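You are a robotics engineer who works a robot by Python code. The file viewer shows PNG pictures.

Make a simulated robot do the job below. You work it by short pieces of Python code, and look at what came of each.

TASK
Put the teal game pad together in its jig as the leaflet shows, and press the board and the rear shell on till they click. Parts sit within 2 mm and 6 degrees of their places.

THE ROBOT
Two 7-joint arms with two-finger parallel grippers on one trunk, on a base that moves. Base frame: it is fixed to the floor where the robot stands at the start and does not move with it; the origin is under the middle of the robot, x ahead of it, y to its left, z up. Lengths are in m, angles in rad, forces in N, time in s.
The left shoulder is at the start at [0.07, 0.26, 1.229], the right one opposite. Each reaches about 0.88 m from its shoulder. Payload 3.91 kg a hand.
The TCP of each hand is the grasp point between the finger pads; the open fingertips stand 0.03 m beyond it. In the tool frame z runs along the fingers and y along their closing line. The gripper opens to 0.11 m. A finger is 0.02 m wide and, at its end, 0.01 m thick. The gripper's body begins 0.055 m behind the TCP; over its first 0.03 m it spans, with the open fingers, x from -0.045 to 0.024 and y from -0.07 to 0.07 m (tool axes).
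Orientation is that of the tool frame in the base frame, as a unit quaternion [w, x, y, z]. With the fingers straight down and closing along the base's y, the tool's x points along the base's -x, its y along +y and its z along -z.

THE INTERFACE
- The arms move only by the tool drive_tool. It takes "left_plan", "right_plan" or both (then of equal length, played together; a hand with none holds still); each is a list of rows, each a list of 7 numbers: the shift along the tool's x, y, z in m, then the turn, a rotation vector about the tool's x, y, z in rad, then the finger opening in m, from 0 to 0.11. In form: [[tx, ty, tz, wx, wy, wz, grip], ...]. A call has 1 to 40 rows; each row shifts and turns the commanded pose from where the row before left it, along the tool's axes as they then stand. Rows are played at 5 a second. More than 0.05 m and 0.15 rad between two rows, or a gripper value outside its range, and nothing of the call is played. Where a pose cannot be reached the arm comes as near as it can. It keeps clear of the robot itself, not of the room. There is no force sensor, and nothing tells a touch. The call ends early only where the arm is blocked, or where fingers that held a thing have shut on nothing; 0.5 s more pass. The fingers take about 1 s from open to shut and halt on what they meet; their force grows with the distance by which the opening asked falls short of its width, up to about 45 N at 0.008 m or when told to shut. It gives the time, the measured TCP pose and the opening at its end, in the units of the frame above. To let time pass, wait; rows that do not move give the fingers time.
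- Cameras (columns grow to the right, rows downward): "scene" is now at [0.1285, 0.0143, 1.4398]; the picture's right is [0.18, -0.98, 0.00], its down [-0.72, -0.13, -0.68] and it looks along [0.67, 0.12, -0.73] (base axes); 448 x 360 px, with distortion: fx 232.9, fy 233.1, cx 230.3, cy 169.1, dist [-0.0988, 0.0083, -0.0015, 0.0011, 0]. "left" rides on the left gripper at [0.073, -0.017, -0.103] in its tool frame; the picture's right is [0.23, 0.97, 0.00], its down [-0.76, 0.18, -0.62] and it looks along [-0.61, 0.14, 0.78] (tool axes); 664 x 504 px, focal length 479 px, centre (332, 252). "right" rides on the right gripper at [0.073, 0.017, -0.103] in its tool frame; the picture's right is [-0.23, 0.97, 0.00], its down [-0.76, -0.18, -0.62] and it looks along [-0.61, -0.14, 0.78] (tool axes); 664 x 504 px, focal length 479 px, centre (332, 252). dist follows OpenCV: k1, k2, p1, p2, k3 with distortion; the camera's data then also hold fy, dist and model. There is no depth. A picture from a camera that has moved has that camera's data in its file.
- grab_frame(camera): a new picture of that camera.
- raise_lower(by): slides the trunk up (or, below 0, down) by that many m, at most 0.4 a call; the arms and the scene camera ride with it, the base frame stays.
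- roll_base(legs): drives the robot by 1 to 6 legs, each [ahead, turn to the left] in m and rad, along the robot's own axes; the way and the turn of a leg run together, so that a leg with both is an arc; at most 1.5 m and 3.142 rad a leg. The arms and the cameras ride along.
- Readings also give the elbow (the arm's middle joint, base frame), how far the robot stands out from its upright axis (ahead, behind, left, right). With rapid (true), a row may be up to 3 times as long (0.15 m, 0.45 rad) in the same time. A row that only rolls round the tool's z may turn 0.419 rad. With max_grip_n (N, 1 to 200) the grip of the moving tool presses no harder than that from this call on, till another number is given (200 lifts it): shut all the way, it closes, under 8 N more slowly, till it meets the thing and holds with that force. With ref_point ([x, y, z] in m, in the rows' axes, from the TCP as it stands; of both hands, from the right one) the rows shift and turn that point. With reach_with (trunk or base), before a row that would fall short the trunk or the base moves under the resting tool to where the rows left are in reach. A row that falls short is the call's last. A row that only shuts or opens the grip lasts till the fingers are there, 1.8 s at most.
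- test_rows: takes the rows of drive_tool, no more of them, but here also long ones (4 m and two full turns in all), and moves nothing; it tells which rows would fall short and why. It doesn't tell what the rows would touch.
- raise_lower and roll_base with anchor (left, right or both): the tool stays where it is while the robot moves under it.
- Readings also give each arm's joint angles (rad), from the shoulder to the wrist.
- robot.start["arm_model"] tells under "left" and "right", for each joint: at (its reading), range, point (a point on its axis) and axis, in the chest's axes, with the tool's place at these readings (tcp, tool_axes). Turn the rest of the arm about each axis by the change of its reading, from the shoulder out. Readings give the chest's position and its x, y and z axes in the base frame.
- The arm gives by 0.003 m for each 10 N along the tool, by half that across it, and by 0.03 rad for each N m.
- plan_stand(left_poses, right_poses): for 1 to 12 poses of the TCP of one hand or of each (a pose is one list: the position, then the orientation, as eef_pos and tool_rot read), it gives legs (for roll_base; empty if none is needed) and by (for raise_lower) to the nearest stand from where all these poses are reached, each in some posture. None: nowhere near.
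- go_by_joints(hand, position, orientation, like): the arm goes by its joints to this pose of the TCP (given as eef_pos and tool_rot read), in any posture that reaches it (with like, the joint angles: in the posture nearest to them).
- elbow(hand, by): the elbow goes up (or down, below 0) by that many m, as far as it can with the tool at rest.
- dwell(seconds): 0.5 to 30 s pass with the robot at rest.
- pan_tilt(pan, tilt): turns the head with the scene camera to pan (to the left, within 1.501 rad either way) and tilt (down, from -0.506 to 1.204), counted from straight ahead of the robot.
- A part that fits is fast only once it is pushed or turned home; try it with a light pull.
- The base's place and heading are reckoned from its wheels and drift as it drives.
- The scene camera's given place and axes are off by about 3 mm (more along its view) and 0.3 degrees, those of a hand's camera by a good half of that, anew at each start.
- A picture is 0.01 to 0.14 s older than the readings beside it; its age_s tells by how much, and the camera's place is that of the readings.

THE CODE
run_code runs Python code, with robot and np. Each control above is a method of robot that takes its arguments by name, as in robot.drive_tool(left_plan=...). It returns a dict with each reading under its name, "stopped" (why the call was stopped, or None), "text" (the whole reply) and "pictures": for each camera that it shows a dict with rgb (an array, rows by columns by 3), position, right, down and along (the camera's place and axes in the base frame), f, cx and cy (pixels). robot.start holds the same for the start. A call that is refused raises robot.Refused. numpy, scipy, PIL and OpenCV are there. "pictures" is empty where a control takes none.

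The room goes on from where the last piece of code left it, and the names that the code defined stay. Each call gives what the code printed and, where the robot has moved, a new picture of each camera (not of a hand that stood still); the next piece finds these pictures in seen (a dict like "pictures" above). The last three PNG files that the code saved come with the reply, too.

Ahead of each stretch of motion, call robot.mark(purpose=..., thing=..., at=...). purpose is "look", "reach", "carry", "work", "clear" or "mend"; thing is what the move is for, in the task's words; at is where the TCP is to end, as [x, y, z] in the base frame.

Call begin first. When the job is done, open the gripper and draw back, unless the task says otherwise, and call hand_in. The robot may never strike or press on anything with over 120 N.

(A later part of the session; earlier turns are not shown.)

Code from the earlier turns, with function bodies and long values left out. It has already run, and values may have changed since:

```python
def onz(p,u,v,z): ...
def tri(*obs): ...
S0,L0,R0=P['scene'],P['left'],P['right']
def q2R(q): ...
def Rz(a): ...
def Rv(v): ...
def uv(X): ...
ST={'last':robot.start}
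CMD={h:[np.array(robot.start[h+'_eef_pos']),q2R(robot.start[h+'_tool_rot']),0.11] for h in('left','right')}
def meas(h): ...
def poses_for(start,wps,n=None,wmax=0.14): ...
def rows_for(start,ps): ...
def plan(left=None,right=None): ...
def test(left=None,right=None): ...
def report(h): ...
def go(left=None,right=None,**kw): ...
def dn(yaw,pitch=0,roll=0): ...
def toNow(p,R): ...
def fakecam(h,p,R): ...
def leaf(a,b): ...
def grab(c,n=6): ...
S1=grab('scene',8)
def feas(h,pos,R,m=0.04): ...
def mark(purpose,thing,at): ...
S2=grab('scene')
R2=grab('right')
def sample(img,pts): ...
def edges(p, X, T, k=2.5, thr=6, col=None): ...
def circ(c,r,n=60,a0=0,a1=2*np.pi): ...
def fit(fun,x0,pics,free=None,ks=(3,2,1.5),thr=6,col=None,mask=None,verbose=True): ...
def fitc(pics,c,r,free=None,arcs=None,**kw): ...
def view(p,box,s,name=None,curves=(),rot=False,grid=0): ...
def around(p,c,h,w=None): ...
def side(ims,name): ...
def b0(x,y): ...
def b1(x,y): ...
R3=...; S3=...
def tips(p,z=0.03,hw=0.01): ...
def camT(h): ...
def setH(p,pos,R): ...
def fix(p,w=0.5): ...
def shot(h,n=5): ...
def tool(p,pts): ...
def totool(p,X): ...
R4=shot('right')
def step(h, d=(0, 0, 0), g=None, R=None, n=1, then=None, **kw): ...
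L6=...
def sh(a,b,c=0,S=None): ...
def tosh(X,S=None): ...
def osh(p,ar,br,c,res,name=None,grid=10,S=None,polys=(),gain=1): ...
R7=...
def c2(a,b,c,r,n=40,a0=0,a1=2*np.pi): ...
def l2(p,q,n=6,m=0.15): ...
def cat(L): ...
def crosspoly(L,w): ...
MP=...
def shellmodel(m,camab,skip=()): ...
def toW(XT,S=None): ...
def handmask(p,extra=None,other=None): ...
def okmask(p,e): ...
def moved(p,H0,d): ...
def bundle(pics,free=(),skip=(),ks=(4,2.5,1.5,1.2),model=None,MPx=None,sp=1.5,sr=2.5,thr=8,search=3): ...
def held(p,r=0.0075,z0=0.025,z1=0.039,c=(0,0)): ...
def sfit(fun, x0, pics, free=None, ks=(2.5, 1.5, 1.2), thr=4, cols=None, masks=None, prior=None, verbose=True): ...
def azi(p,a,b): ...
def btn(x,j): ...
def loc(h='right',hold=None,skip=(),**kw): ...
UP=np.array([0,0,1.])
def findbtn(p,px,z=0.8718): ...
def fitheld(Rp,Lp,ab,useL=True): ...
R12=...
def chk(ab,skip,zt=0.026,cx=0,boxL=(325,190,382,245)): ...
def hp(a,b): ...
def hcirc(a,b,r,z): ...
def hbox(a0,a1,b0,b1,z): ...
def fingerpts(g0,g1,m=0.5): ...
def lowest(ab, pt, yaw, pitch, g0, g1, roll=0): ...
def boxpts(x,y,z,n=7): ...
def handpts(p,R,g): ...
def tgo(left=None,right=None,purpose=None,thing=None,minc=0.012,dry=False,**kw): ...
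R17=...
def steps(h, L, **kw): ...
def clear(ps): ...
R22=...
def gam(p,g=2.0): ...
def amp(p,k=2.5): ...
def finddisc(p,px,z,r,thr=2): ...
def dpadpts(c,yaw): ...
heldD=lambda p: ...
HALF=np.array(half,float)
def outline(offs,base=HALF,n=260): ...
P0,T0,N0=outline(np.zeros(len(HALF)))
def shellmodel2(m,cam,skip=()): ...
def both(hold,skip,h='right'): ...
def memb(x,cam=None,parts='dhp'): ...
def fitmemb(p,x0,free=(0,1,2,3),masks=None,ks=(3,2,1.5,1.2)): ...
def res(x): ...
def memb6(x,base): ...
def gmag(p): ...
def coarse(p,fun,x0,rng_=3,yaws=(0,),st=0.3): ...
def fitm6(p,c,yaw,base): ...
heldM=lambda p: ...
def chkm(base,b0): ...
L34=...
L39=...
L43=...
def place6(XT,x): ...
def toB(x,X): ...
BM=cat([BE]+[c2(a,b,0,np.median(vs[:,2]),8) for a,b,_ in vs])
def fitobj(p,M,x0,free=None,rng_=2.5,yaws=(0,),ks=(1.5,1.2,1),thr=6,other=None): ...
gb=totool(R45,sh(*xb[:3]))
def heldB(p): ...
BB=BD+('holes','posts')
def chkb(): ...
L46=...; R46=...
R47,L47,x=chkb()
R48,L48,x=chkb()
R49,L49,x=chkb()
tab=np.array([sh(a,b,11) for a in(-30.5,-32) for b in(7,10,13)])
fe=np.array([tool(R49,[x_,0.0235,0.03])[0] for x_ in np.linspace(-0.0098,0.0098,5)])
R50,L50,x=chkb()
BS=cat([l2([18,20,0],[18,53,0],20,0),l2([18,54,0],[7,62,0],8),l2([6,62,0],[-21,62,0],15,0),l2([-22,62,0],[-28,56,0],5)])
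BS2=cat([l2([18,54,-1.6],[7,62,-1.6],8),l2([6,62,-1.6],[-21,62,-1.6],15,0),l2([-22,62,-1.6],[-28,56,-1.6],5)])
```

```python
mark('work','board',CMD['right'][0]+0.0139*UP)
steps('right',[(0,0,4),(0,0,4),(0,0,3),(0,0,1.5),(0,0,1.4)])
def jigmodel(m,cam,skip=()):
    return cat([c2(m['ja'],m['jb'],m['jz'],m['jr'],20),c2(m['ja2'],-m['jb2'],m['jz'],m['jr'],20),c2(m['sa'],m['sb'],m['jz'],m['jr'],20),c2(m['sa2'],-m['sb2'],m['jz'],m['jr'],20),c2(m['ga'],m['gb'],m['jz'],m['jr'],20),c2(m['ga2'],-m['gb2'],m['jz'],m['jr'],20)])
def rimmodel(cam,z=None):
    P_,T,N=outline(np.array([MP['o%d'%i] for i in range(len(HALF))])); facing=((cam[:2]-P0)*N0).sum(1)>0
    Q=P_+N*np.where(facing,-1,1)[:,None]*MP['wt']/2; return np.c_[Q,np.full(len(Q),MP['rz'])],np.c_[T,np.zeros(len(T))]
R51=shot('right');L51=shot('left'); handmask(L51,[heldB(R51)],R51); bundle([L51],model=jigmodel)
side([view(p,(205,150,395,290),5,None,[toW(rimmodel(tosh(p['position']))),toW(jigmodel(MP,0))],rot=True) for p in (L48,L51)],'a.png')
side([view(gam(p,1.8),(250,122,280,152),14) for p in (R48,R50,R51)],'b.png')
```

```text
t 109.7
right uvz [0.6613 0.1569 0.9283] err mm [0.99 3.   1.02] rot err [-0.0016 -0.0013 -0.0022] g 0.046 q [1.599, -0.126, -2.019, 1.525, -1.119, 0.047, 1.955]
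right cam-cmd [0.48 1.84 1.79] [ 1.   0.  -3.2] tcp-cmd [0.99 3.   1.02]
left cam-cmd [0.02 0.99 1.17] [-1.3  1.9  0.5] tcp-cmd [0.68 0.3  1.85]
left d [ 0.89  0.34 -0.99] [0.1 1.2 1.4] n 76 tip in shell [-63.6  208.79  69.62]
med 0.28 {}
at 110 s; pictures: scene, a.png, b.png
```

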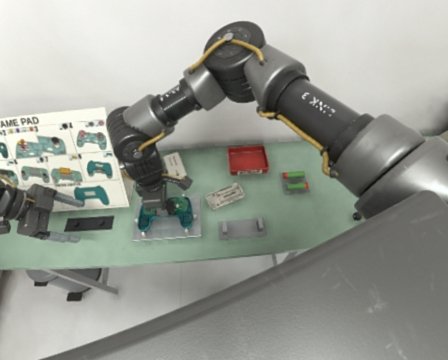

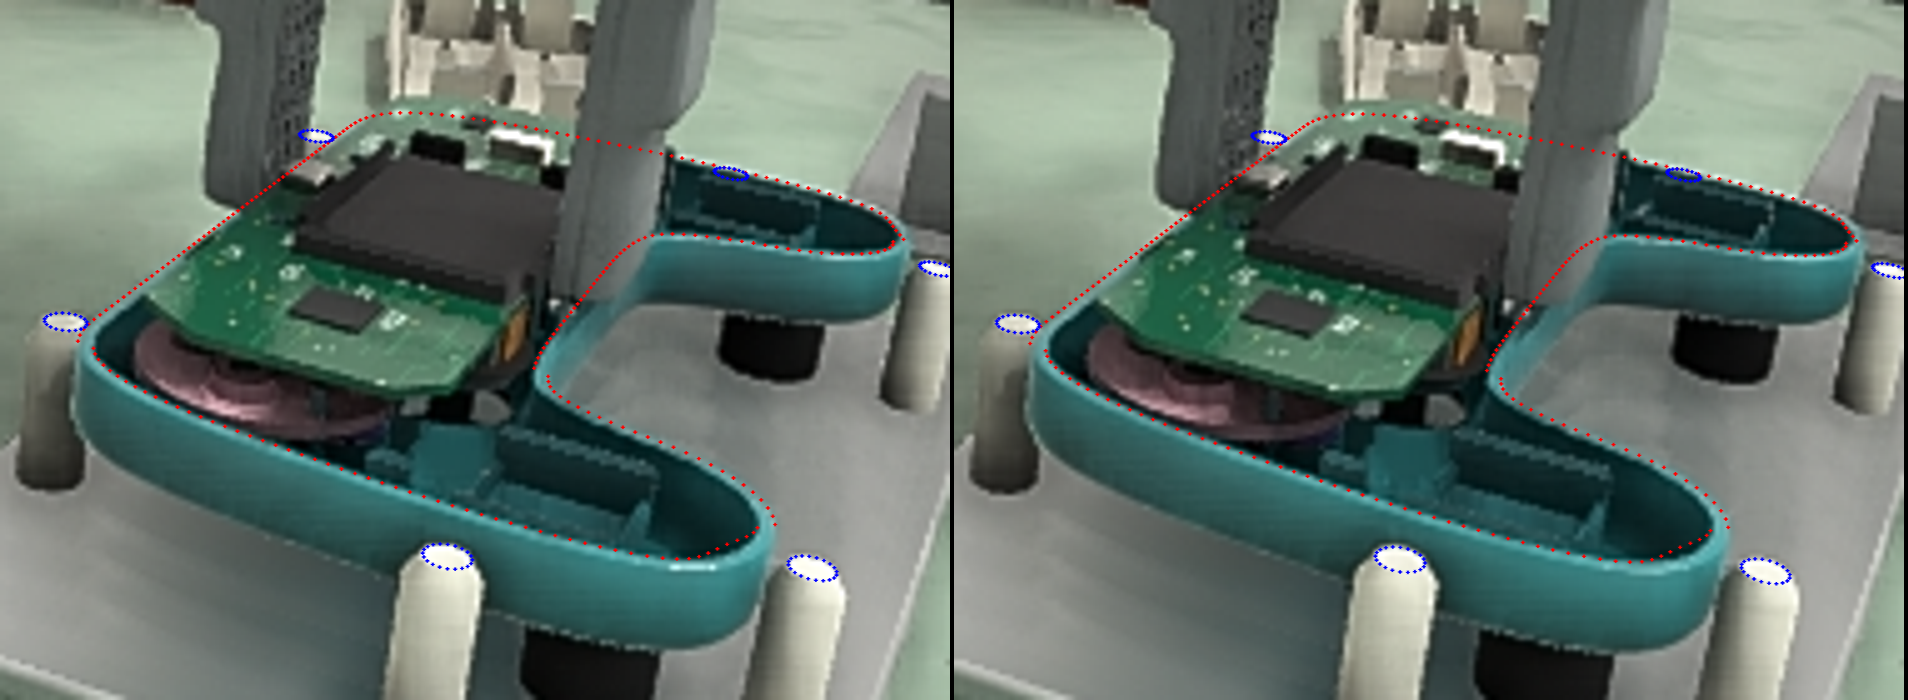

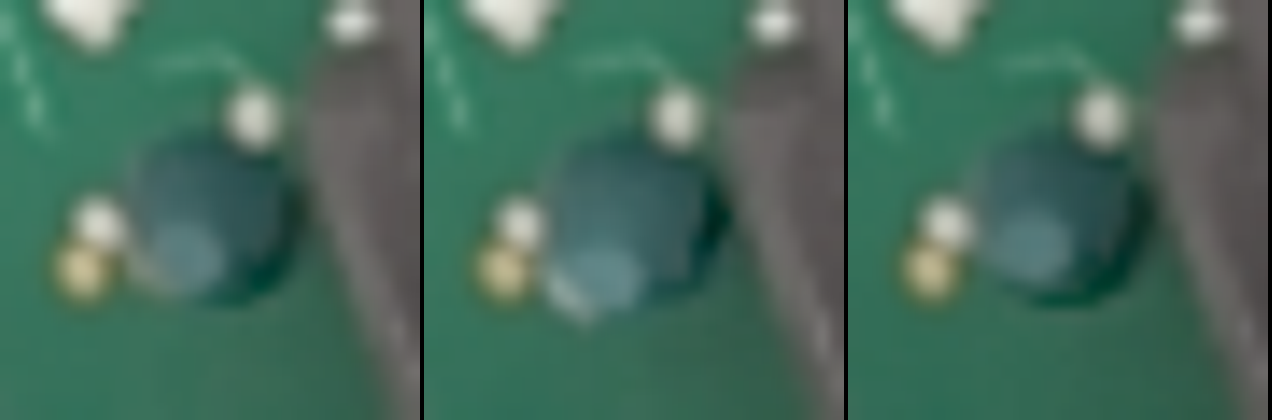

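```python
mark('work','board',CMD['right'][0]-0.001*UP)
steps('right',[(0,0,-1.0),(0,0,0,0.054)])
R52,L52=both(heldB,BB); x=fitobj(R52,BM,[-0.3,0,13.0,0.003,0,0])
a=sfit(lambda x,j:place6(BS,x),x,[L52],free=[2],ks=(1.5,1));b=sfit(lambda x,j:place6(BS2,x),x,[L52],free=[2],ks=(1.2,1))
side([view(gam(p,1.8),(250,122,280,152),14) for p in (R48,R50,R52)],'b.png')
```

```text
t 110.5
right uvz [0.6609 0.1555 0.927 ] err mm [0.56 1.56 0.72] rot err [-0.0016 -0.0013 -0.0022] g 0.0537 q [1.597, -0.124, -2.021, 1.525, -1.119, 0.045, 1.955]
right cam-cmd [0.54 1.31 2.49] [ 1.   0.1 -2.9] tcp-cmd [0.56 1.56 0.72]
right d [ 0.3   1.52 -0.32] [ 0.4  0.3 -0.3] n 73 tip in shell [-5.64  0.85 11.87]
med 0.32 {}
left cam-cmd [-0.09  0.92  1.07] [-1.2  1.7  0.5] tcp-cmd [0.65 0.2  1.75]
left d [ 1.21  0.8  -0.9 ] [0.2 1.4 1. ] n 180 tip in shell [-63.36 209.16  69.61]
med 0.38 {}
fit [-0.12  0.3  13.86  0.   -0.   -0.  ] n [335] mad 0.19
tool [ 0.5915 -5.5182 28.0057] yaw,tilt deg [ 0.1485 -0.1884 -0.1628]
fit [-0.12  0.3  13.77  0.   -0.   -0.  ] n [39] mad 0.14
fit [-0.12  0.3  13.8   0.   -0.   -0.  ] n [15] mad 0.16
at 111 s; pictures: scene, right, b.png
```

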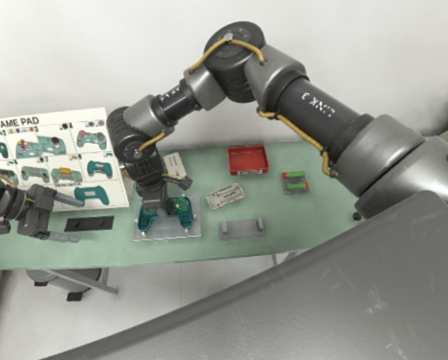

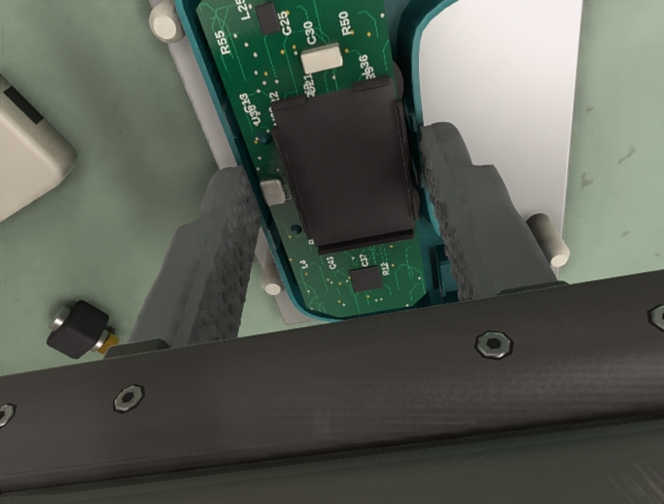

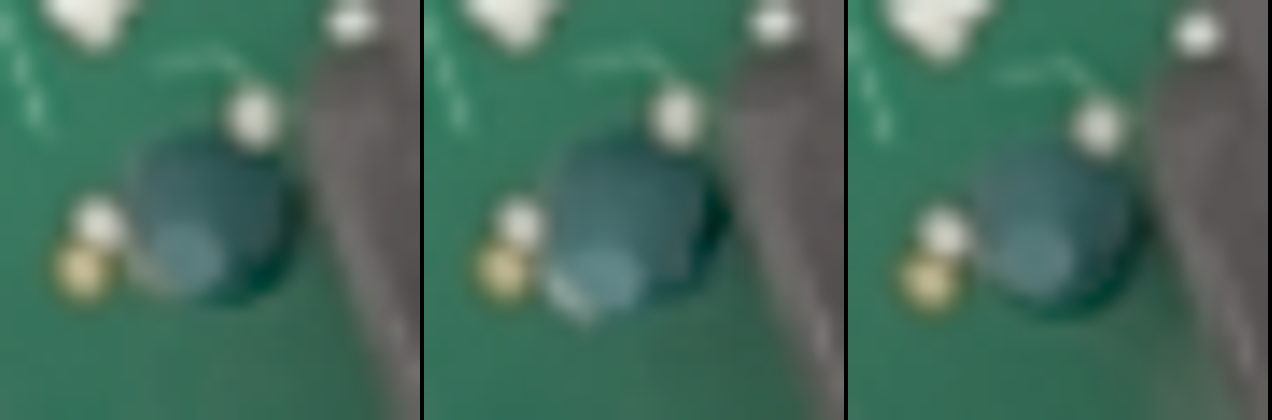

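```python
mark('work','board',CMD['right'][0]+0.001*UP)
steps('right',[(0,0,4),(-0.5,0,4.5),(0,0,0,0.0),(0,0,-3),(0,0,-3),(0,0,-2.5),(0,0,-2.5),(0,0,-2),(0,0,-1.5),(0,0,0)],max_grip_n=20)
gb0=gb.copy()
def boardmask(p): return np.array([sh(a,b,c) for a,b in[(18.5,55),(7,62.5),(-22,62.5),(-29,57),(-29,-57),(-22,-62.5),(7,-62.5),(18.5,-55)] for c in(11,16)])
def chkseat():
    A,B=both(boardmask,BB); x=fitobj(A,BM,[-0.1,0.2,12.8,0.002,0,0])
    sfit(lambda x,j:place6(BS,x),x,[B],free=[2],ks=(1.5,1)); sfit(lambda x,j:place6(BS2,x),x,[B],free=[2],ks=(1.2,1))
    view(gam(B,1.4),(255,170,395,290),8,'a.png',[toW(place6(BS2,np.array([0,0,12.64,0,0,0])))],rot=True); return A,B,x
R53,L53,x=chkseat()
```

```text
t 115.4
right uvz [0.6605 0.1564 0.928 ] err mm [0.75 2.45 7.72] rot err [ 0.0066 -0.0049 -0.0035] g 0.0 q [1.593, -0.122, -2.012, 1.524, -1.124, 0.038, 1.951]
right cam-cmd [0.13 1.18 8.61] [ 5.6 -4.9 -2. ] tcp-cmd [0.75 2.45 7.72]
right d [0.9  1.03 0.51] [-0.2  0.7  0.3] n 112 tip in shell [-5.53  0.91 13.25]
med 0.33 {}
left cam-cmd [ 0.16 -0.9  -0.09] [-0.5  1.2  2.7] tcp-cmd [-0.4  -0.38  0.35]
left d [0.46 1.25 0.16] [-2.7 -0.1  0.7] n 230 tip in shell [-64.46 208.39  69.41]
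med 0.38 {}
fit [ 0.08 -0.05 12.51  0.   -0.   -0.01] n [182] mad 0.10
tool [ 0.9945 -5.6072 30.761 ] yaw,tilt deg [ 0.1966 -0.2194 -0.4739]
fit [ 0.08 -0.05 12.64  0.   -0.   -0.01] n [39] mad 0.16
fit [ 0.08 -0.05 12.74  0.   -0.   -0.01] n [11] mad 0.08
at 115 s; pictures: scene, right, a.png
```

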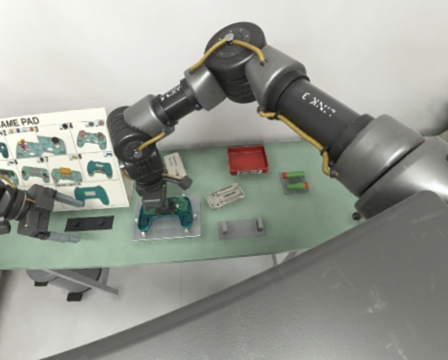

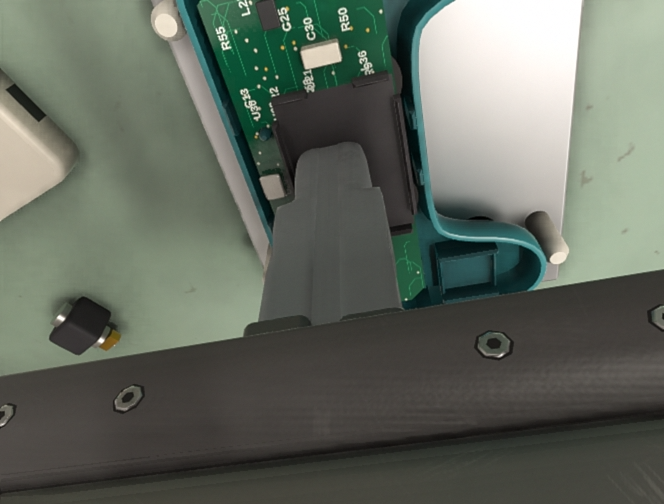

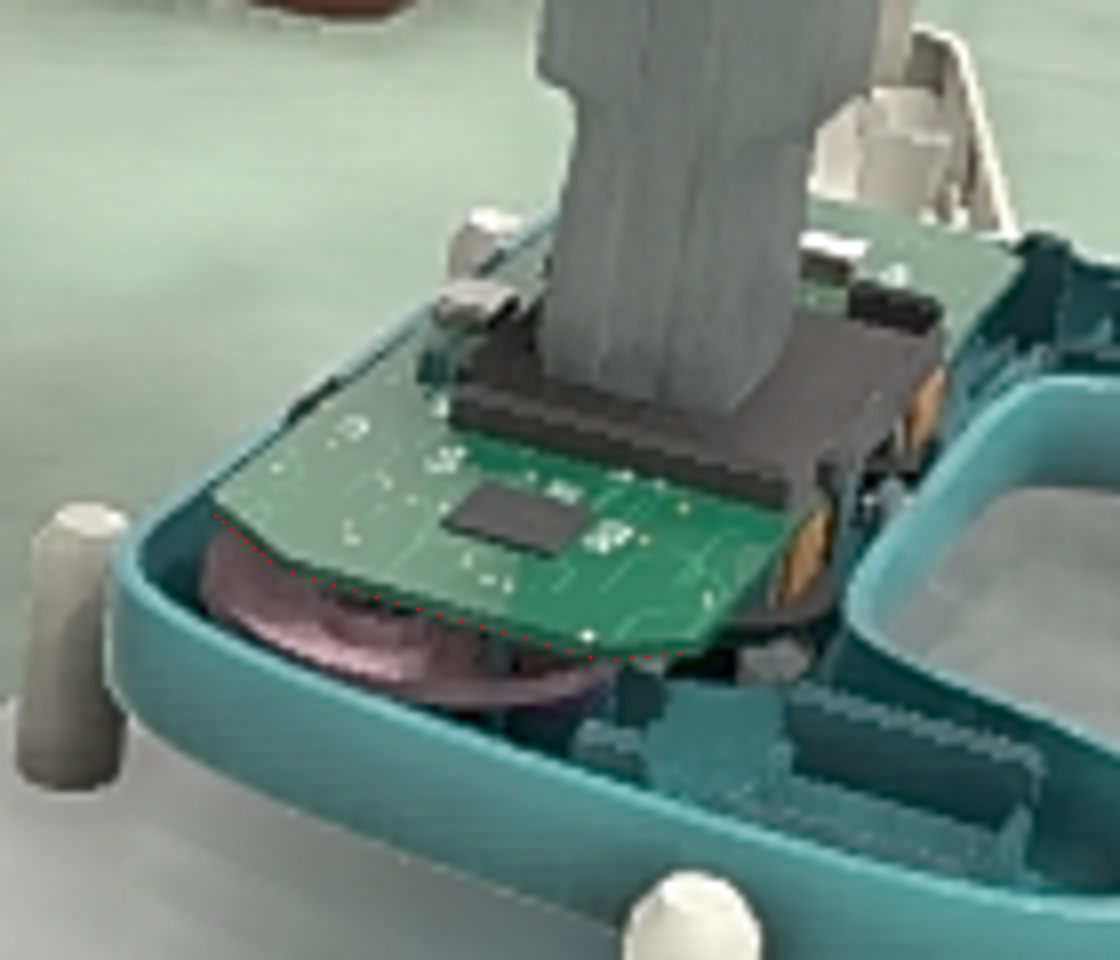

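```python
mark('work','board',CMD['right'][0]+0.0065*UP)
steps('right',[(0,0,4),(0,0,4.5),(0.3,0,4.5),(0,0,0,0.055),(0,0,-3.5),(0,0,-3.0)],max_grip_n=45)
R54,L54,x=chkseat()
```

```text
t 117.7
right uvz [0.6615 0.1556 0.9277] err mm [1.39 1.63 0.92] rot err [ 0.0013 -0.0016 -0.005 ] g 0.0548 q [1.592, -0.12, -2.009, 1.525, -1.131, 0.038, 1.95]
right cam-cmd [1.98 3.16 1.47] [ 0.5 -0.8 -1.7] tcp-cmd [1.39 1.63 0.92]
right d [-0.32  0.3   0.33] [-0.2  0.2  0.7] n 73 tip in shell [-5.3   0.59 12.61]
med 0.34 {}
left cam-cmd [ 0.46 -0.04  0.58] [-1.3  1.7  1.9] tcp-cmd [-0.34  1.25  0.65]
left d [ 1.19  0.92 -0.04] [ 0.4 -0.2  0.3] n 176 tip in shell [-63.59 209.34  69.66]
med 0.36 {}
fit [ 0.07  0.05 12.65  0.   -0.   -0.  ] n [353] mad 0.20
tool [ 0.5812 -5.3708 29.965 ] yaw,tilt deg [ 0.1758 -0.1782 -0.1997]
fit [ 0.07  0.05 12.64  0.   -0.   -0.  ] n [33] mad 0.13
fit [ 0.07  0.05 12.77  0.   -0.   -0.  ] n [3] mad 0.13
at 118 s; pictures: scene, right, a.png
```

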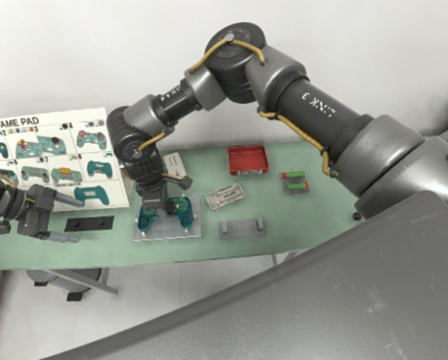

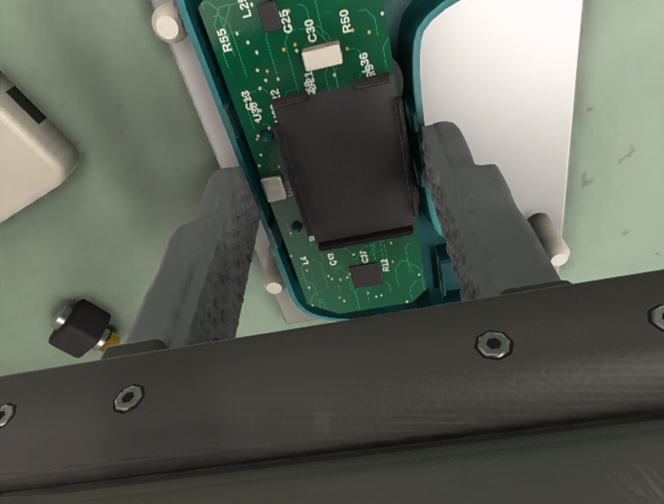

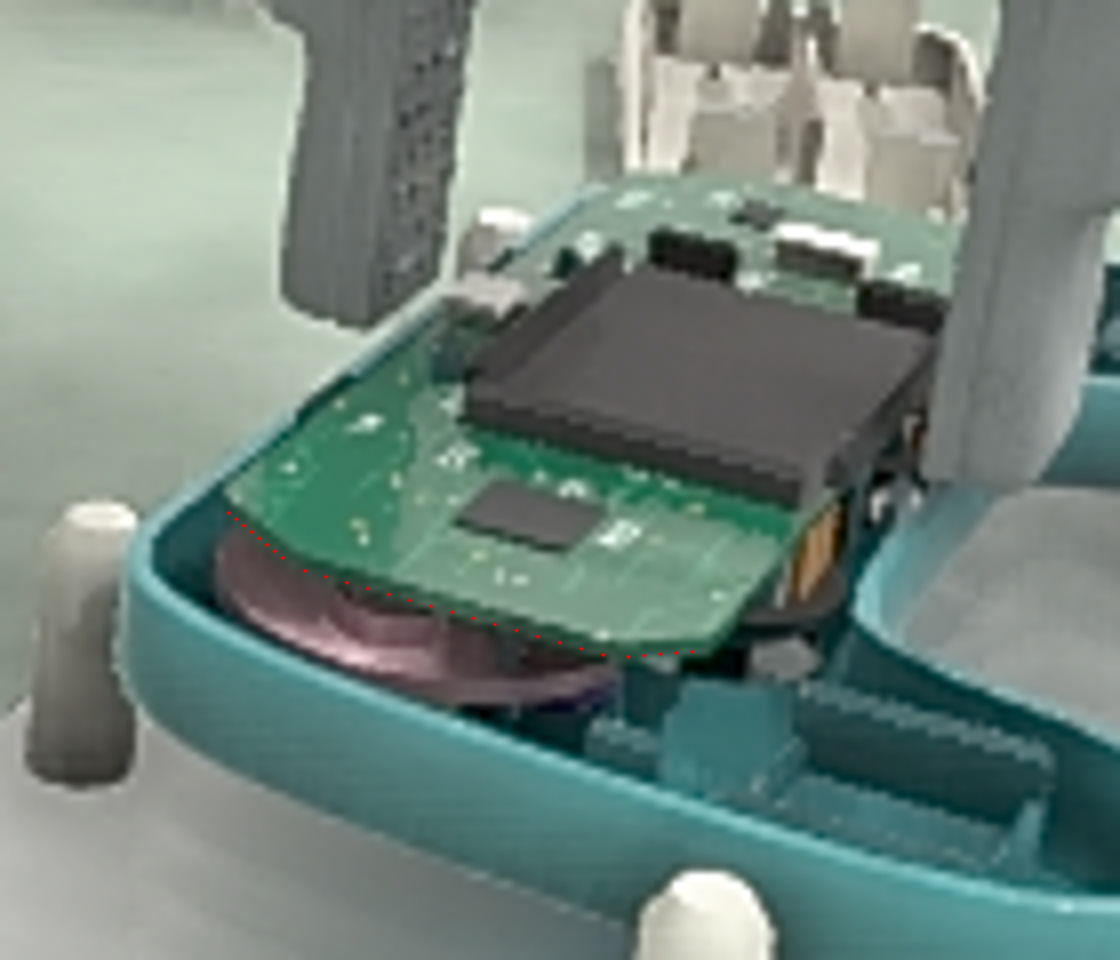

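```python
steps('right',[(0,0,-0.9),(0,0,0,0.0),(0,0,1.0),(0,0,1.0)],max_grip_n=12)
R55=shot('right');L55=shot('left'); handmask(L55,[boardmask(0)],R55); bundle([L55],model=jigmodel)
side([view(p,(205,150,395,290),5,None,[toW(rimmodel(tosh(p['position']))),toW(jigmodel(MP,0))],rot=True) for p in (L54,L55)],'a.png')
RMd=rimmodel(tosh(L55['position']))
y=sfit(lambda x,j:place6(RMd,x),[0,0,1.5,0,0,0],[L55],free=[2,4,5],ks=(3,2,1.5,1),masks=[1],thr=10)
sfit(lambda x,j:place6(BS,x),[0,0,12.64+y[2],0,y[4],y[5]],[L55],free=[2],ks=(1.5,1))
side([view(gam(p,1.8),(250,122,280,152),14) for p in (R54,R55)],'b.png')
```

```text
t 119.9
right uvz [0.6614 0.1561 0.9282] err mm [1.31 2.16 0.32] rot err [ 0.0003  0.0028 -0.0006] g 0.0463 q [1.592, -0.12, -2.007, 1.52, -1.131, 0.045, 1.944]
right cam-cmd [1.42 3.91 1.41] [ 0.4  2.4 -0.4] tcp-cmd [1.31 2.16 0.32]
left cam-cmd [ 0.54 -0.07  0.58] [-1.3  1.8  1.8] tcp-cmd [-0.24  1.23  0.65]
left d [ 0.97  0.21 -0.58] [-0.1 -0.9  0.5] n 73 tip in shell [-63.71 208.58  69.13]
med 0.32 {}
fit [ 0.    0.    1.23  0.   -0.    0.  ] n [101] mad 0.11
fit [ 0.    0.   13.62  0.   -0.    0.  ] n [37] mad 0.09
at 120 s; pictures: scene, right, a.png, b.png
```

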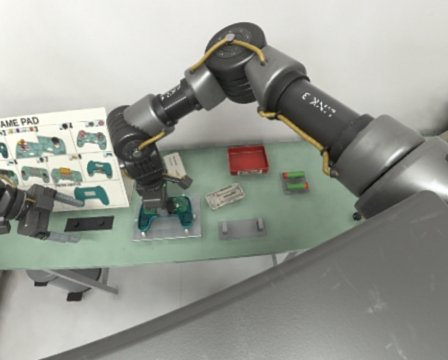

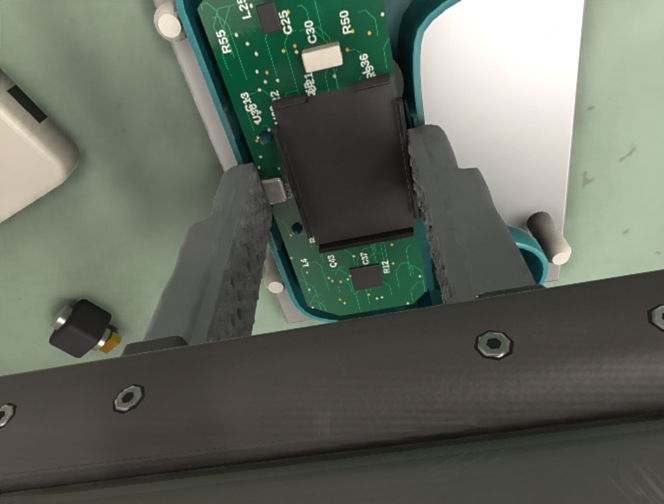

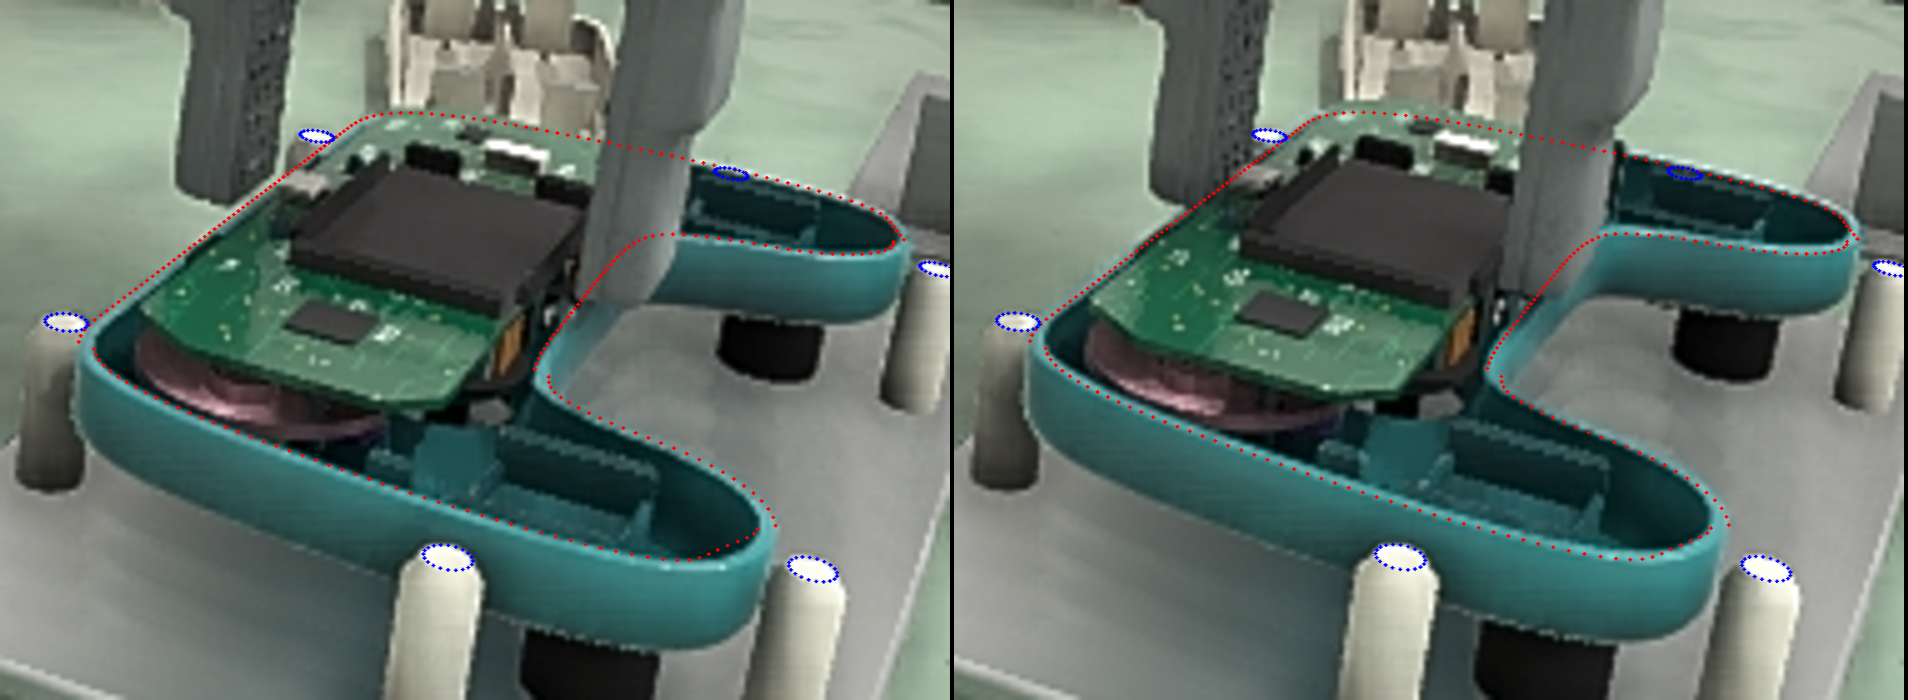

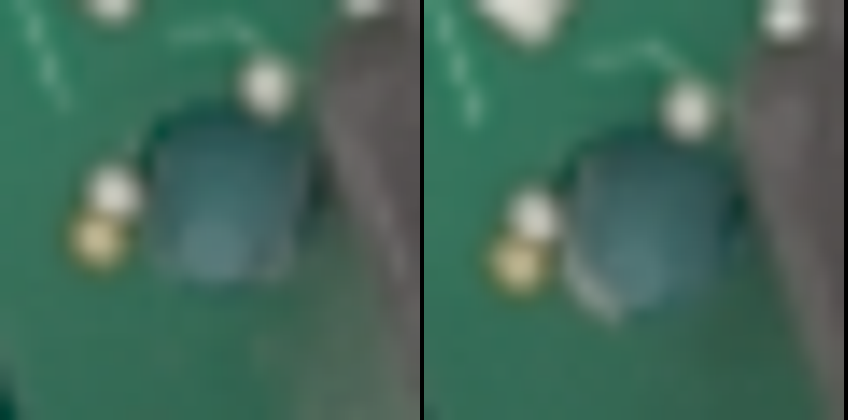

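```python
mark('clear','board',CMD['right'][0]-0.0013*UP)
steps('right',[(0,0,-1.3),(0,0,0,0.055)],max_grip_n=45)
side([view(gam(R12,1.7),(15,212,120,298),8,grid=10),view(gam(R3,1.7),(55,203,130,278),9,grid=10)],'a.png')
side([view(gam(R12,1.7),(455,100,565,215),7,grid=10),view(gam(L34,1.7),(140,0,255,125),7,grid=10)],'b.png')
side([view(gam(R4,1.7),(0,295,85,375),9,grid=10),view(gam(L6,1.7),(250,170,310,215),14,grid=10,rot=True)],'c.png')
```

```text
t 120.6
right uvz [0.6617 0.1572 0.9271] err mm [1.65 3.21 0.52] rot err [ 0.0003  0.0028 -0.0006] g 0.0553 q [1.59, -0.12, -2.009, 1.517, -1.131, 0.044, 1.943]
at 121 s; pictures: scene, right, a.png, b.png, c.png
```

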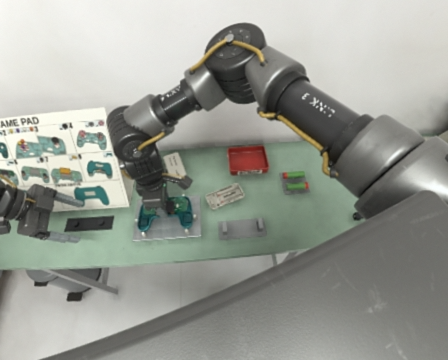

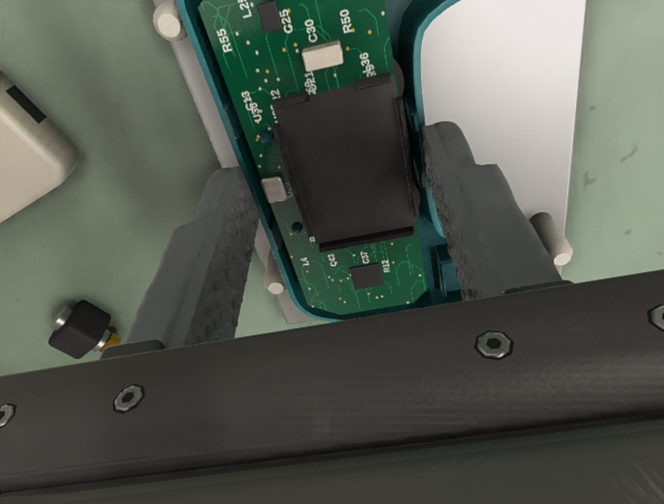

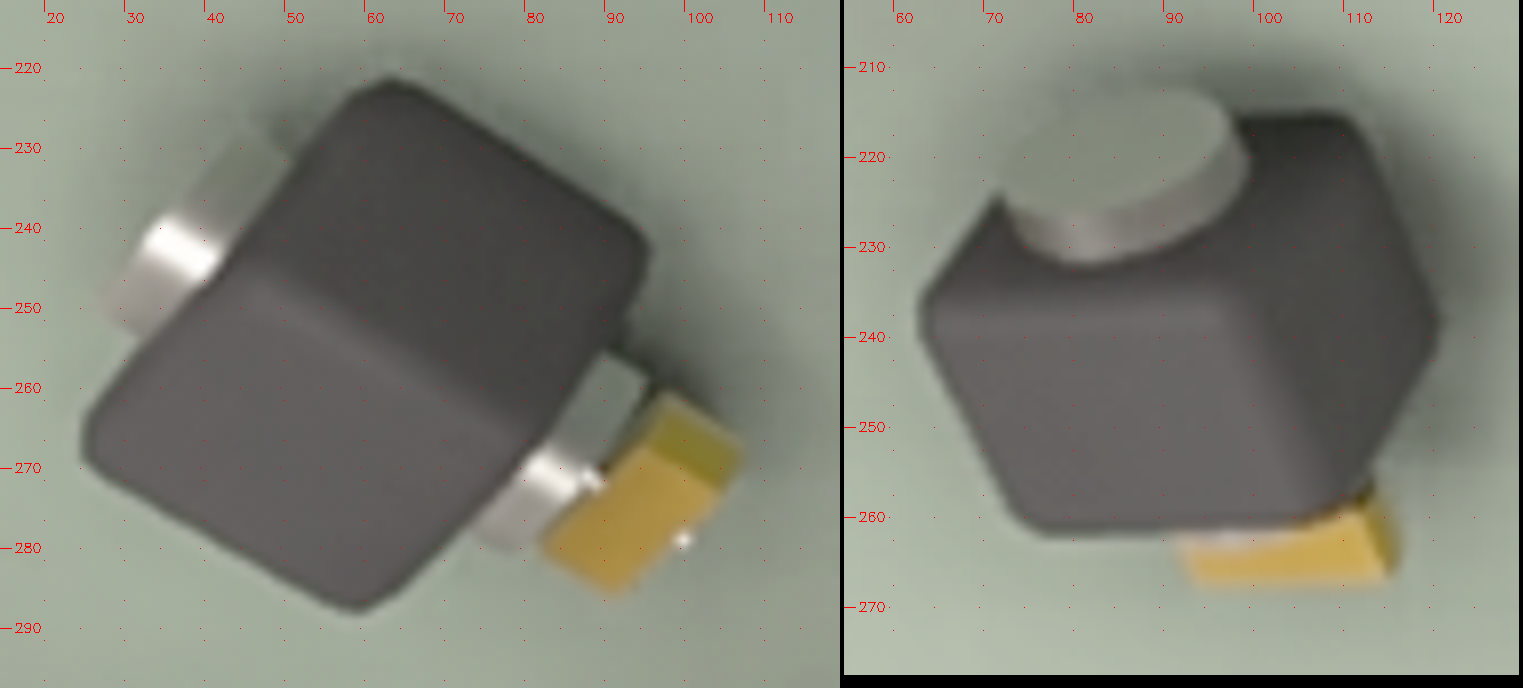

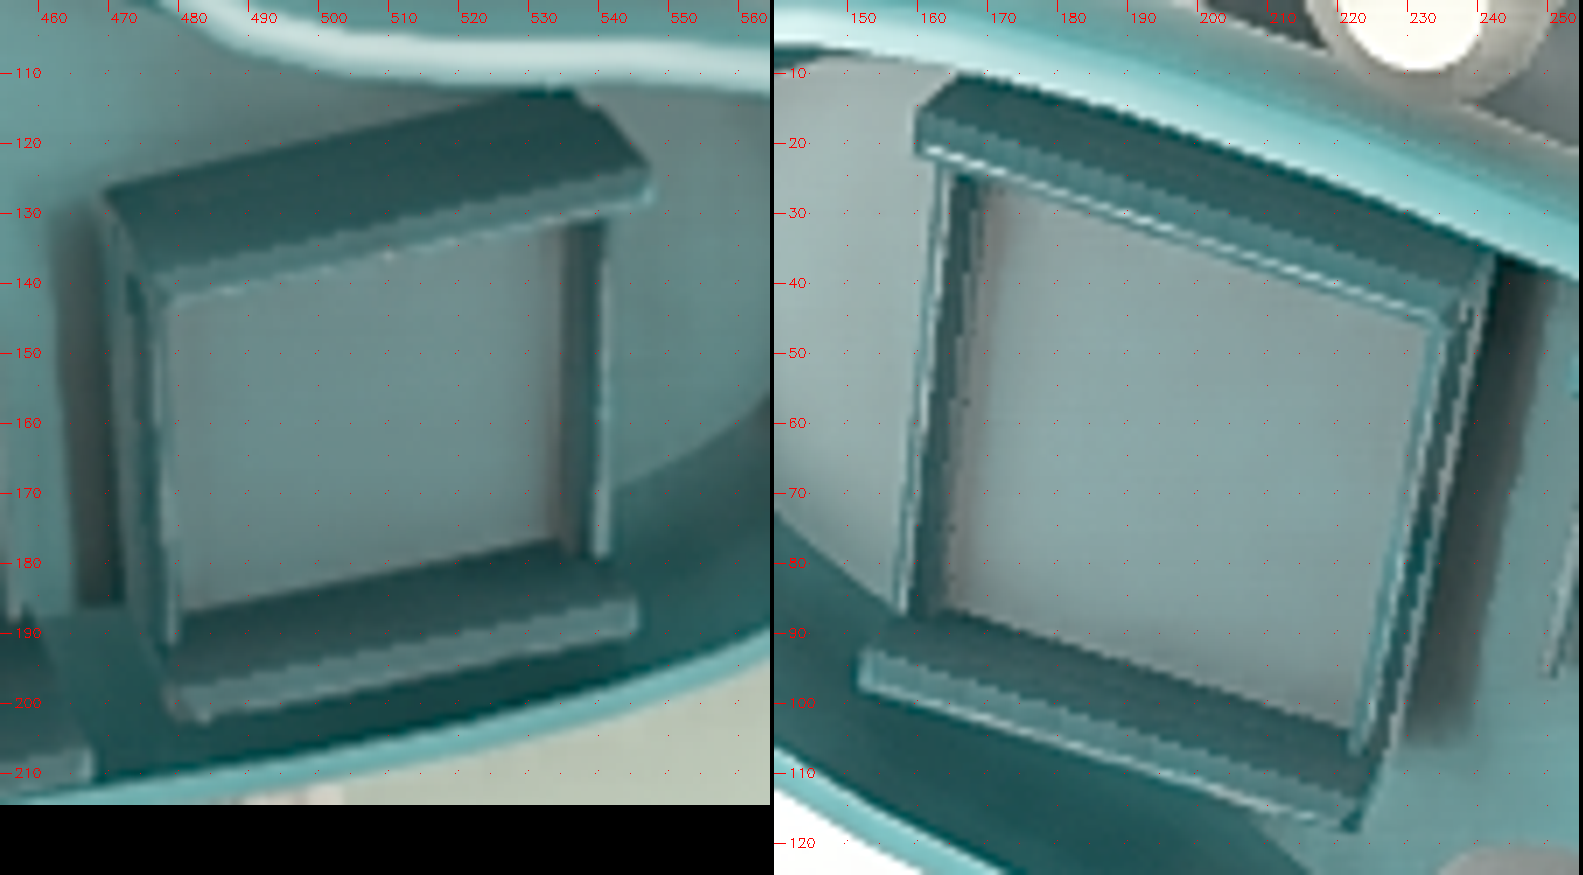

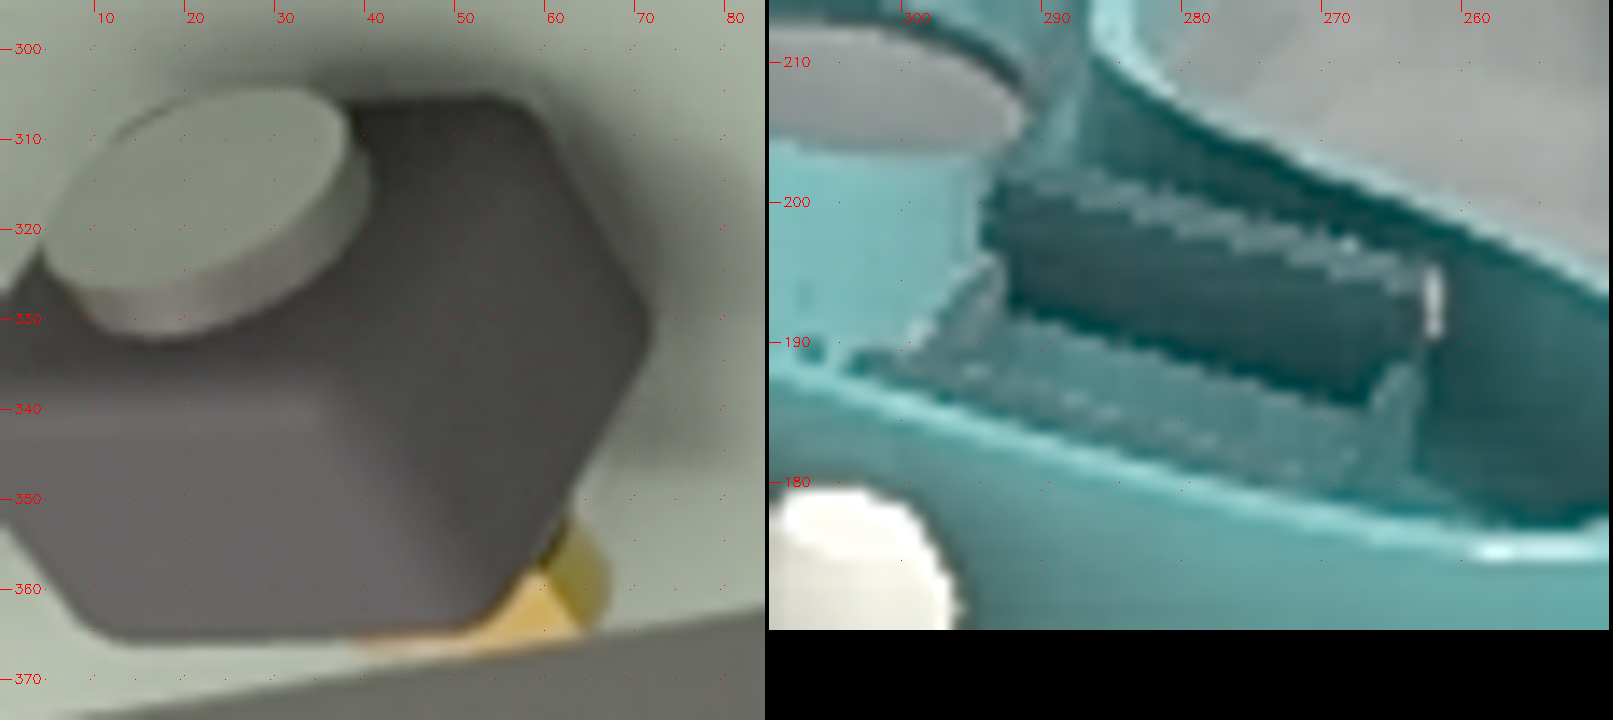

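```python
for k,a,b in [('in far',(478.5,142.3),(223,118)),('in near',(547.5,127.8),(152,97.5)),('out far',(483,202.5),(235,46)),('out near',(545,189.5),(160,21))]:
    X,e=tri((R12,*a),(L34,*b)); print(k,tosh(X),e)
zf=sh(0,0,-3.9)[2]
print('floor',tosh(onz(R12,480,187.2,zf)),tosh(onz(R12,534.5,176.5,zf)),tosh(onz(L34,164,87,zf)),tosh(onz(L34,222,104.3,zf)))
for c in(-1,0,1): z=sh(0,0,c)[2]; print(c,tosh(onz(R12,540.5,178.5,z)),tosh(onz(L34,157.7,86.5,z)),tosh(onz(R12,479.3,191.5,z)),tosh(onz(L34,222.5,107,z)))
def rbox(x,cam,x0,n=10):
    # x: a,b,c,yaw,tx,ty,hx,hy,hz,r ; outline of a rounded box as seen from cam
    Rm=Rv([x[4],x[5],0])@Rz(x[3]); h=np.array(x[6:9])-x[9]; cl=(cam-x[:3])@Rm
    c0=(cam-x0[:3])@(Rv([x0[4],x0[5],0])@Rz(x0[3])); h0=np.array(x0[6:9])-x0[9]; L=[]
    for ax in range(3):
        i,j=(ax+1)%3,(ax+2)%3
        for si in(1,-1):
            for sj in(1,-1):
                if (si*c0[i]>h0[i])==(sj*c0[j]>h0[j]): continue
                p=np.zeros(3);p[i]=si*h[i];p[j]=sj*h[j]; e=np.eye(3)[ax]; nn=np.cross(e,cl-p); nn/=np.linalg.norm(nn); nn*=np.sign(nn@p)
                q=p+nn*x[9]; L.append(l2(q-e*h[ax],q+e*h[ax],n,0.03))
    return place6(cat(L),np.array(x))
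def fitbox(pics,x0,free,ks=(3,2,1.5,1.2),masks=None,thr=8,prior=None):
    x0=np.array(x0,float); cams=[tosh(p['position']) for p in pics]
    return sfit(lambda x,j:rbox(x,cams[j],x0),x0,pics,free=free,ks=ks,masks=masks,thr=thr,prior=prior)
c=tosh(onz(R12,60,254.5,0.869)); w=tosh(onz(R12,96,275,0.869)); ML=np.r_[c,np.arctan2(*(w-c)[1::-1]),0,0,9.5,9.5,9.5,2]
ML=fitbox([R12],ML,[0,1,3,6,7,8]); ML=fitbox([R12,R46,R54],ML,[0,1,2,3,6,7,8])
c=tosh(onz(R3,92,238.5,0.869)); w=tosh(onz(R3,85,219,0.869)); MR=np.r_[c,np.arctan2(*(c-w)[1::-1]),0,0,ML[6:]]
MR=fitbox([R3],MR,[0,1,3]); MR=fitbox([R2,R3,R4],MR,[0,1,2,3,6,7,8])
print(uv(sh(*ML[:3])),np.degrees(ML[3]),uv(sh(*MR[:3])),np.degrees(MR[3]))
side([view(gam(R12,1.7),(15,212,120,298),8,None,[toW(rbox(ML,tosh(R12['position']),ML))]),view(gam(R3,1.7),(55,203,130,278),9,None,[toW(rbox(MR,tosh(R3['position']),MR))])],'a.png')
print('leaflet side',uv(onz(R12,0,336,0.8595)),uv(onz(R12,226,293,0.8595)),uv(onz(R12,349,270,0.8595)),uv(onz(R7,160,119,0.8595)),uv(onz(R7,100,0,0.8595)))
```

```text
in far [-35.0763  49.4512   8.0164] [0.0003, 0.0003]
in near [-56.3839  49.443    8.3597] [0.0, 0.0]
out far [-35.4002  72.1885   8.7174] [0.0002, 0.0002]
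out near [-56.2494  72.1697   8.393 ] [0.0, 0.0]
floor [-37.5408  74.1875  -3.9   ] [-56.8674  74.3803  -3.9   ] [-56.0498  48.3571  -3.9   ] [-37.0454  48.4867  -3.9   ]
-1 [-57.9778  73.7858  -1.    ] [-57.3293  49.19    -1.    ] [-36.599   74.0162  -1.    ] [-36.4295  48.9263  -1.    ]
0 [-57.6277  73.1075   0.    ] [-57.0911  49.6404   0.    ] [-36.3925  73.3364   0.    ] [-36.328   49.3784   0.    ]
1 [-57.2775  72.4293   1.    ] [-56.853   50.0908   1.    ] [-36.186   72.6566   1.    ] [-36.2265  49.8305   1.    ]
fit [140.52  73.38 -16.7    2.08   0.     0.     8.82   9.98   9.66   2.  ] n [55] mad 0.13
fit [141.34  73.87 -17.4    2.08   0.     0.     8.85   9.99   9.7    2.  ] n [55, 49, 49] mad 0.27
fit [ -81.63 -565.65  -16.7    -1.74    0.      0.      8.85    9.99    9.7     2.  ] n [51] mad 0.25
fit [ -81.1  -565.25  -16.07   -1.75    0.      0.      8.87    9.82    9.7     2.  ] n [51, 50, 43] mad 0.13
[0.8076 0.231  0.8683] 119.04295904150634 [ 0.59   -0.4097  0.8696] -100.39671379520055
leaflet side [0.8792 0.2787 0.8595] [0.7497 0.2773 0.8595] [0.687  0.2769 0.8595] [0.6826 0.2789 0.8595] [0.7248 0.2799 0.8595]
at 121 s; pictures: a.png
```

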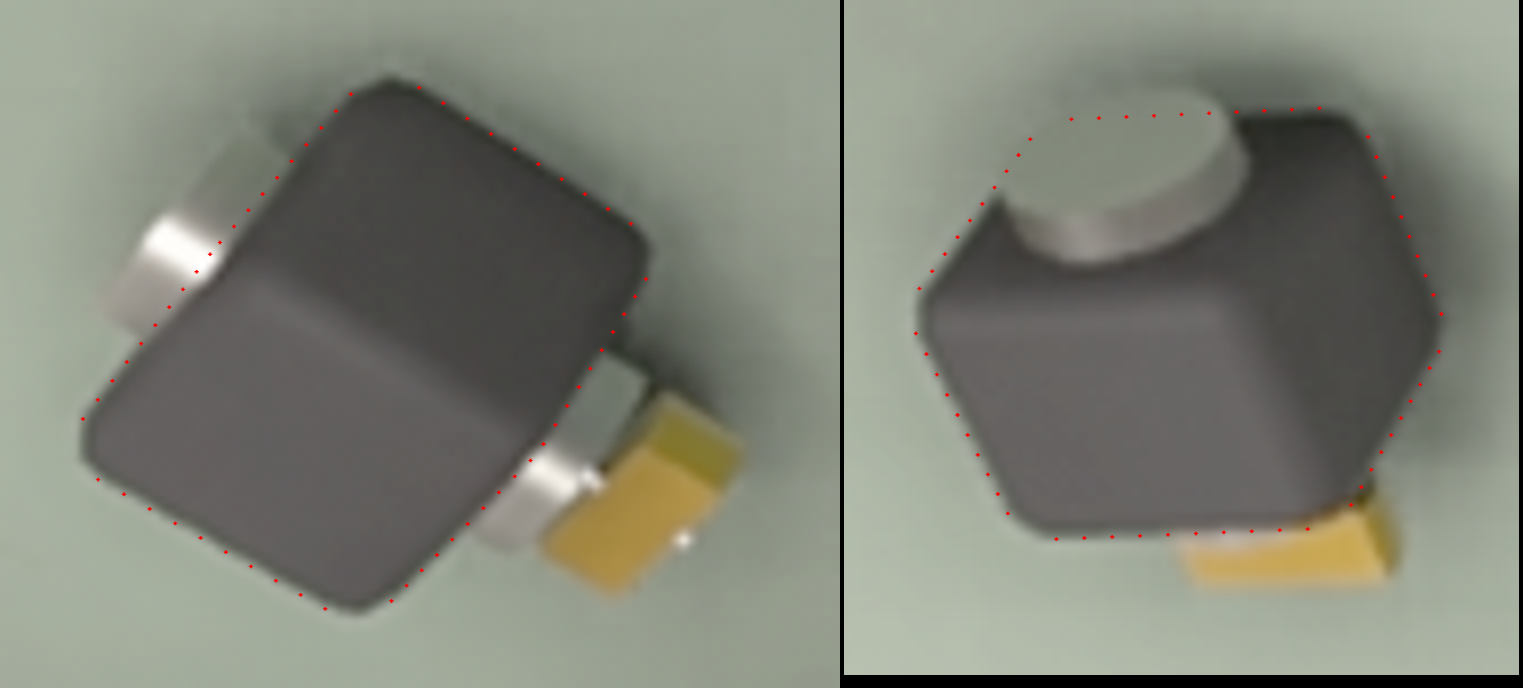

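```python
def wire(x,y,z,n=12):
    L=[]
    for a in x:
        for b in y: L+=[(a,b,c) for c in np.linspace(*z,n)]
        for c in z: L+=[(a,b,c) for b in np.linspace(*y,2*n)]
    for b in y:
        for c in z: L+=[(a,b,c) for a in np.linspace(*x,n)]
    return np.array(L)
def hw(p,R,s): return [p+wire((-.045,.024),(-.07,.07),(-.055,-.085))@R.T,p+wire((.055,.095),(s*.017-.022,s*.017+.022),(-.085,-.135),6)@R.T]
S5=grab('scene',8)
p,R,g=meas('right'); p2,R2_,g=meas('left')
side([view(gam(S0,1.8),(300,60,448,215),5,None,hw(np.array(robot.start['right_eef_pos']),q2R(robot.start['right_tool_rot']),1)),view(gam(S0,1.8),(80,0,180,110),7,None,hw(np.array(robot.start['left_eef_pos']),q2R(robot.start['left_tool_rot']),-1))],'a.png')
side([view(gam(S3,2),(320,70,410,165),8,None,hw(*R3['H'],1)),view(gam(S2,2),(335,5,435,120),7,None,hw(*R2['H'],1)),view(gam(S5,2),(125,150,200,220),8,None,hw(p,R,1))],'b.png')
side([view(gam(R22,1.4),(0,200,380,390),3,grid=20),view(gam(S1,1.2),(395,60,448,165),6)],'c.png')
```

```text
at 121 s; pictures: a.png, c.png
```

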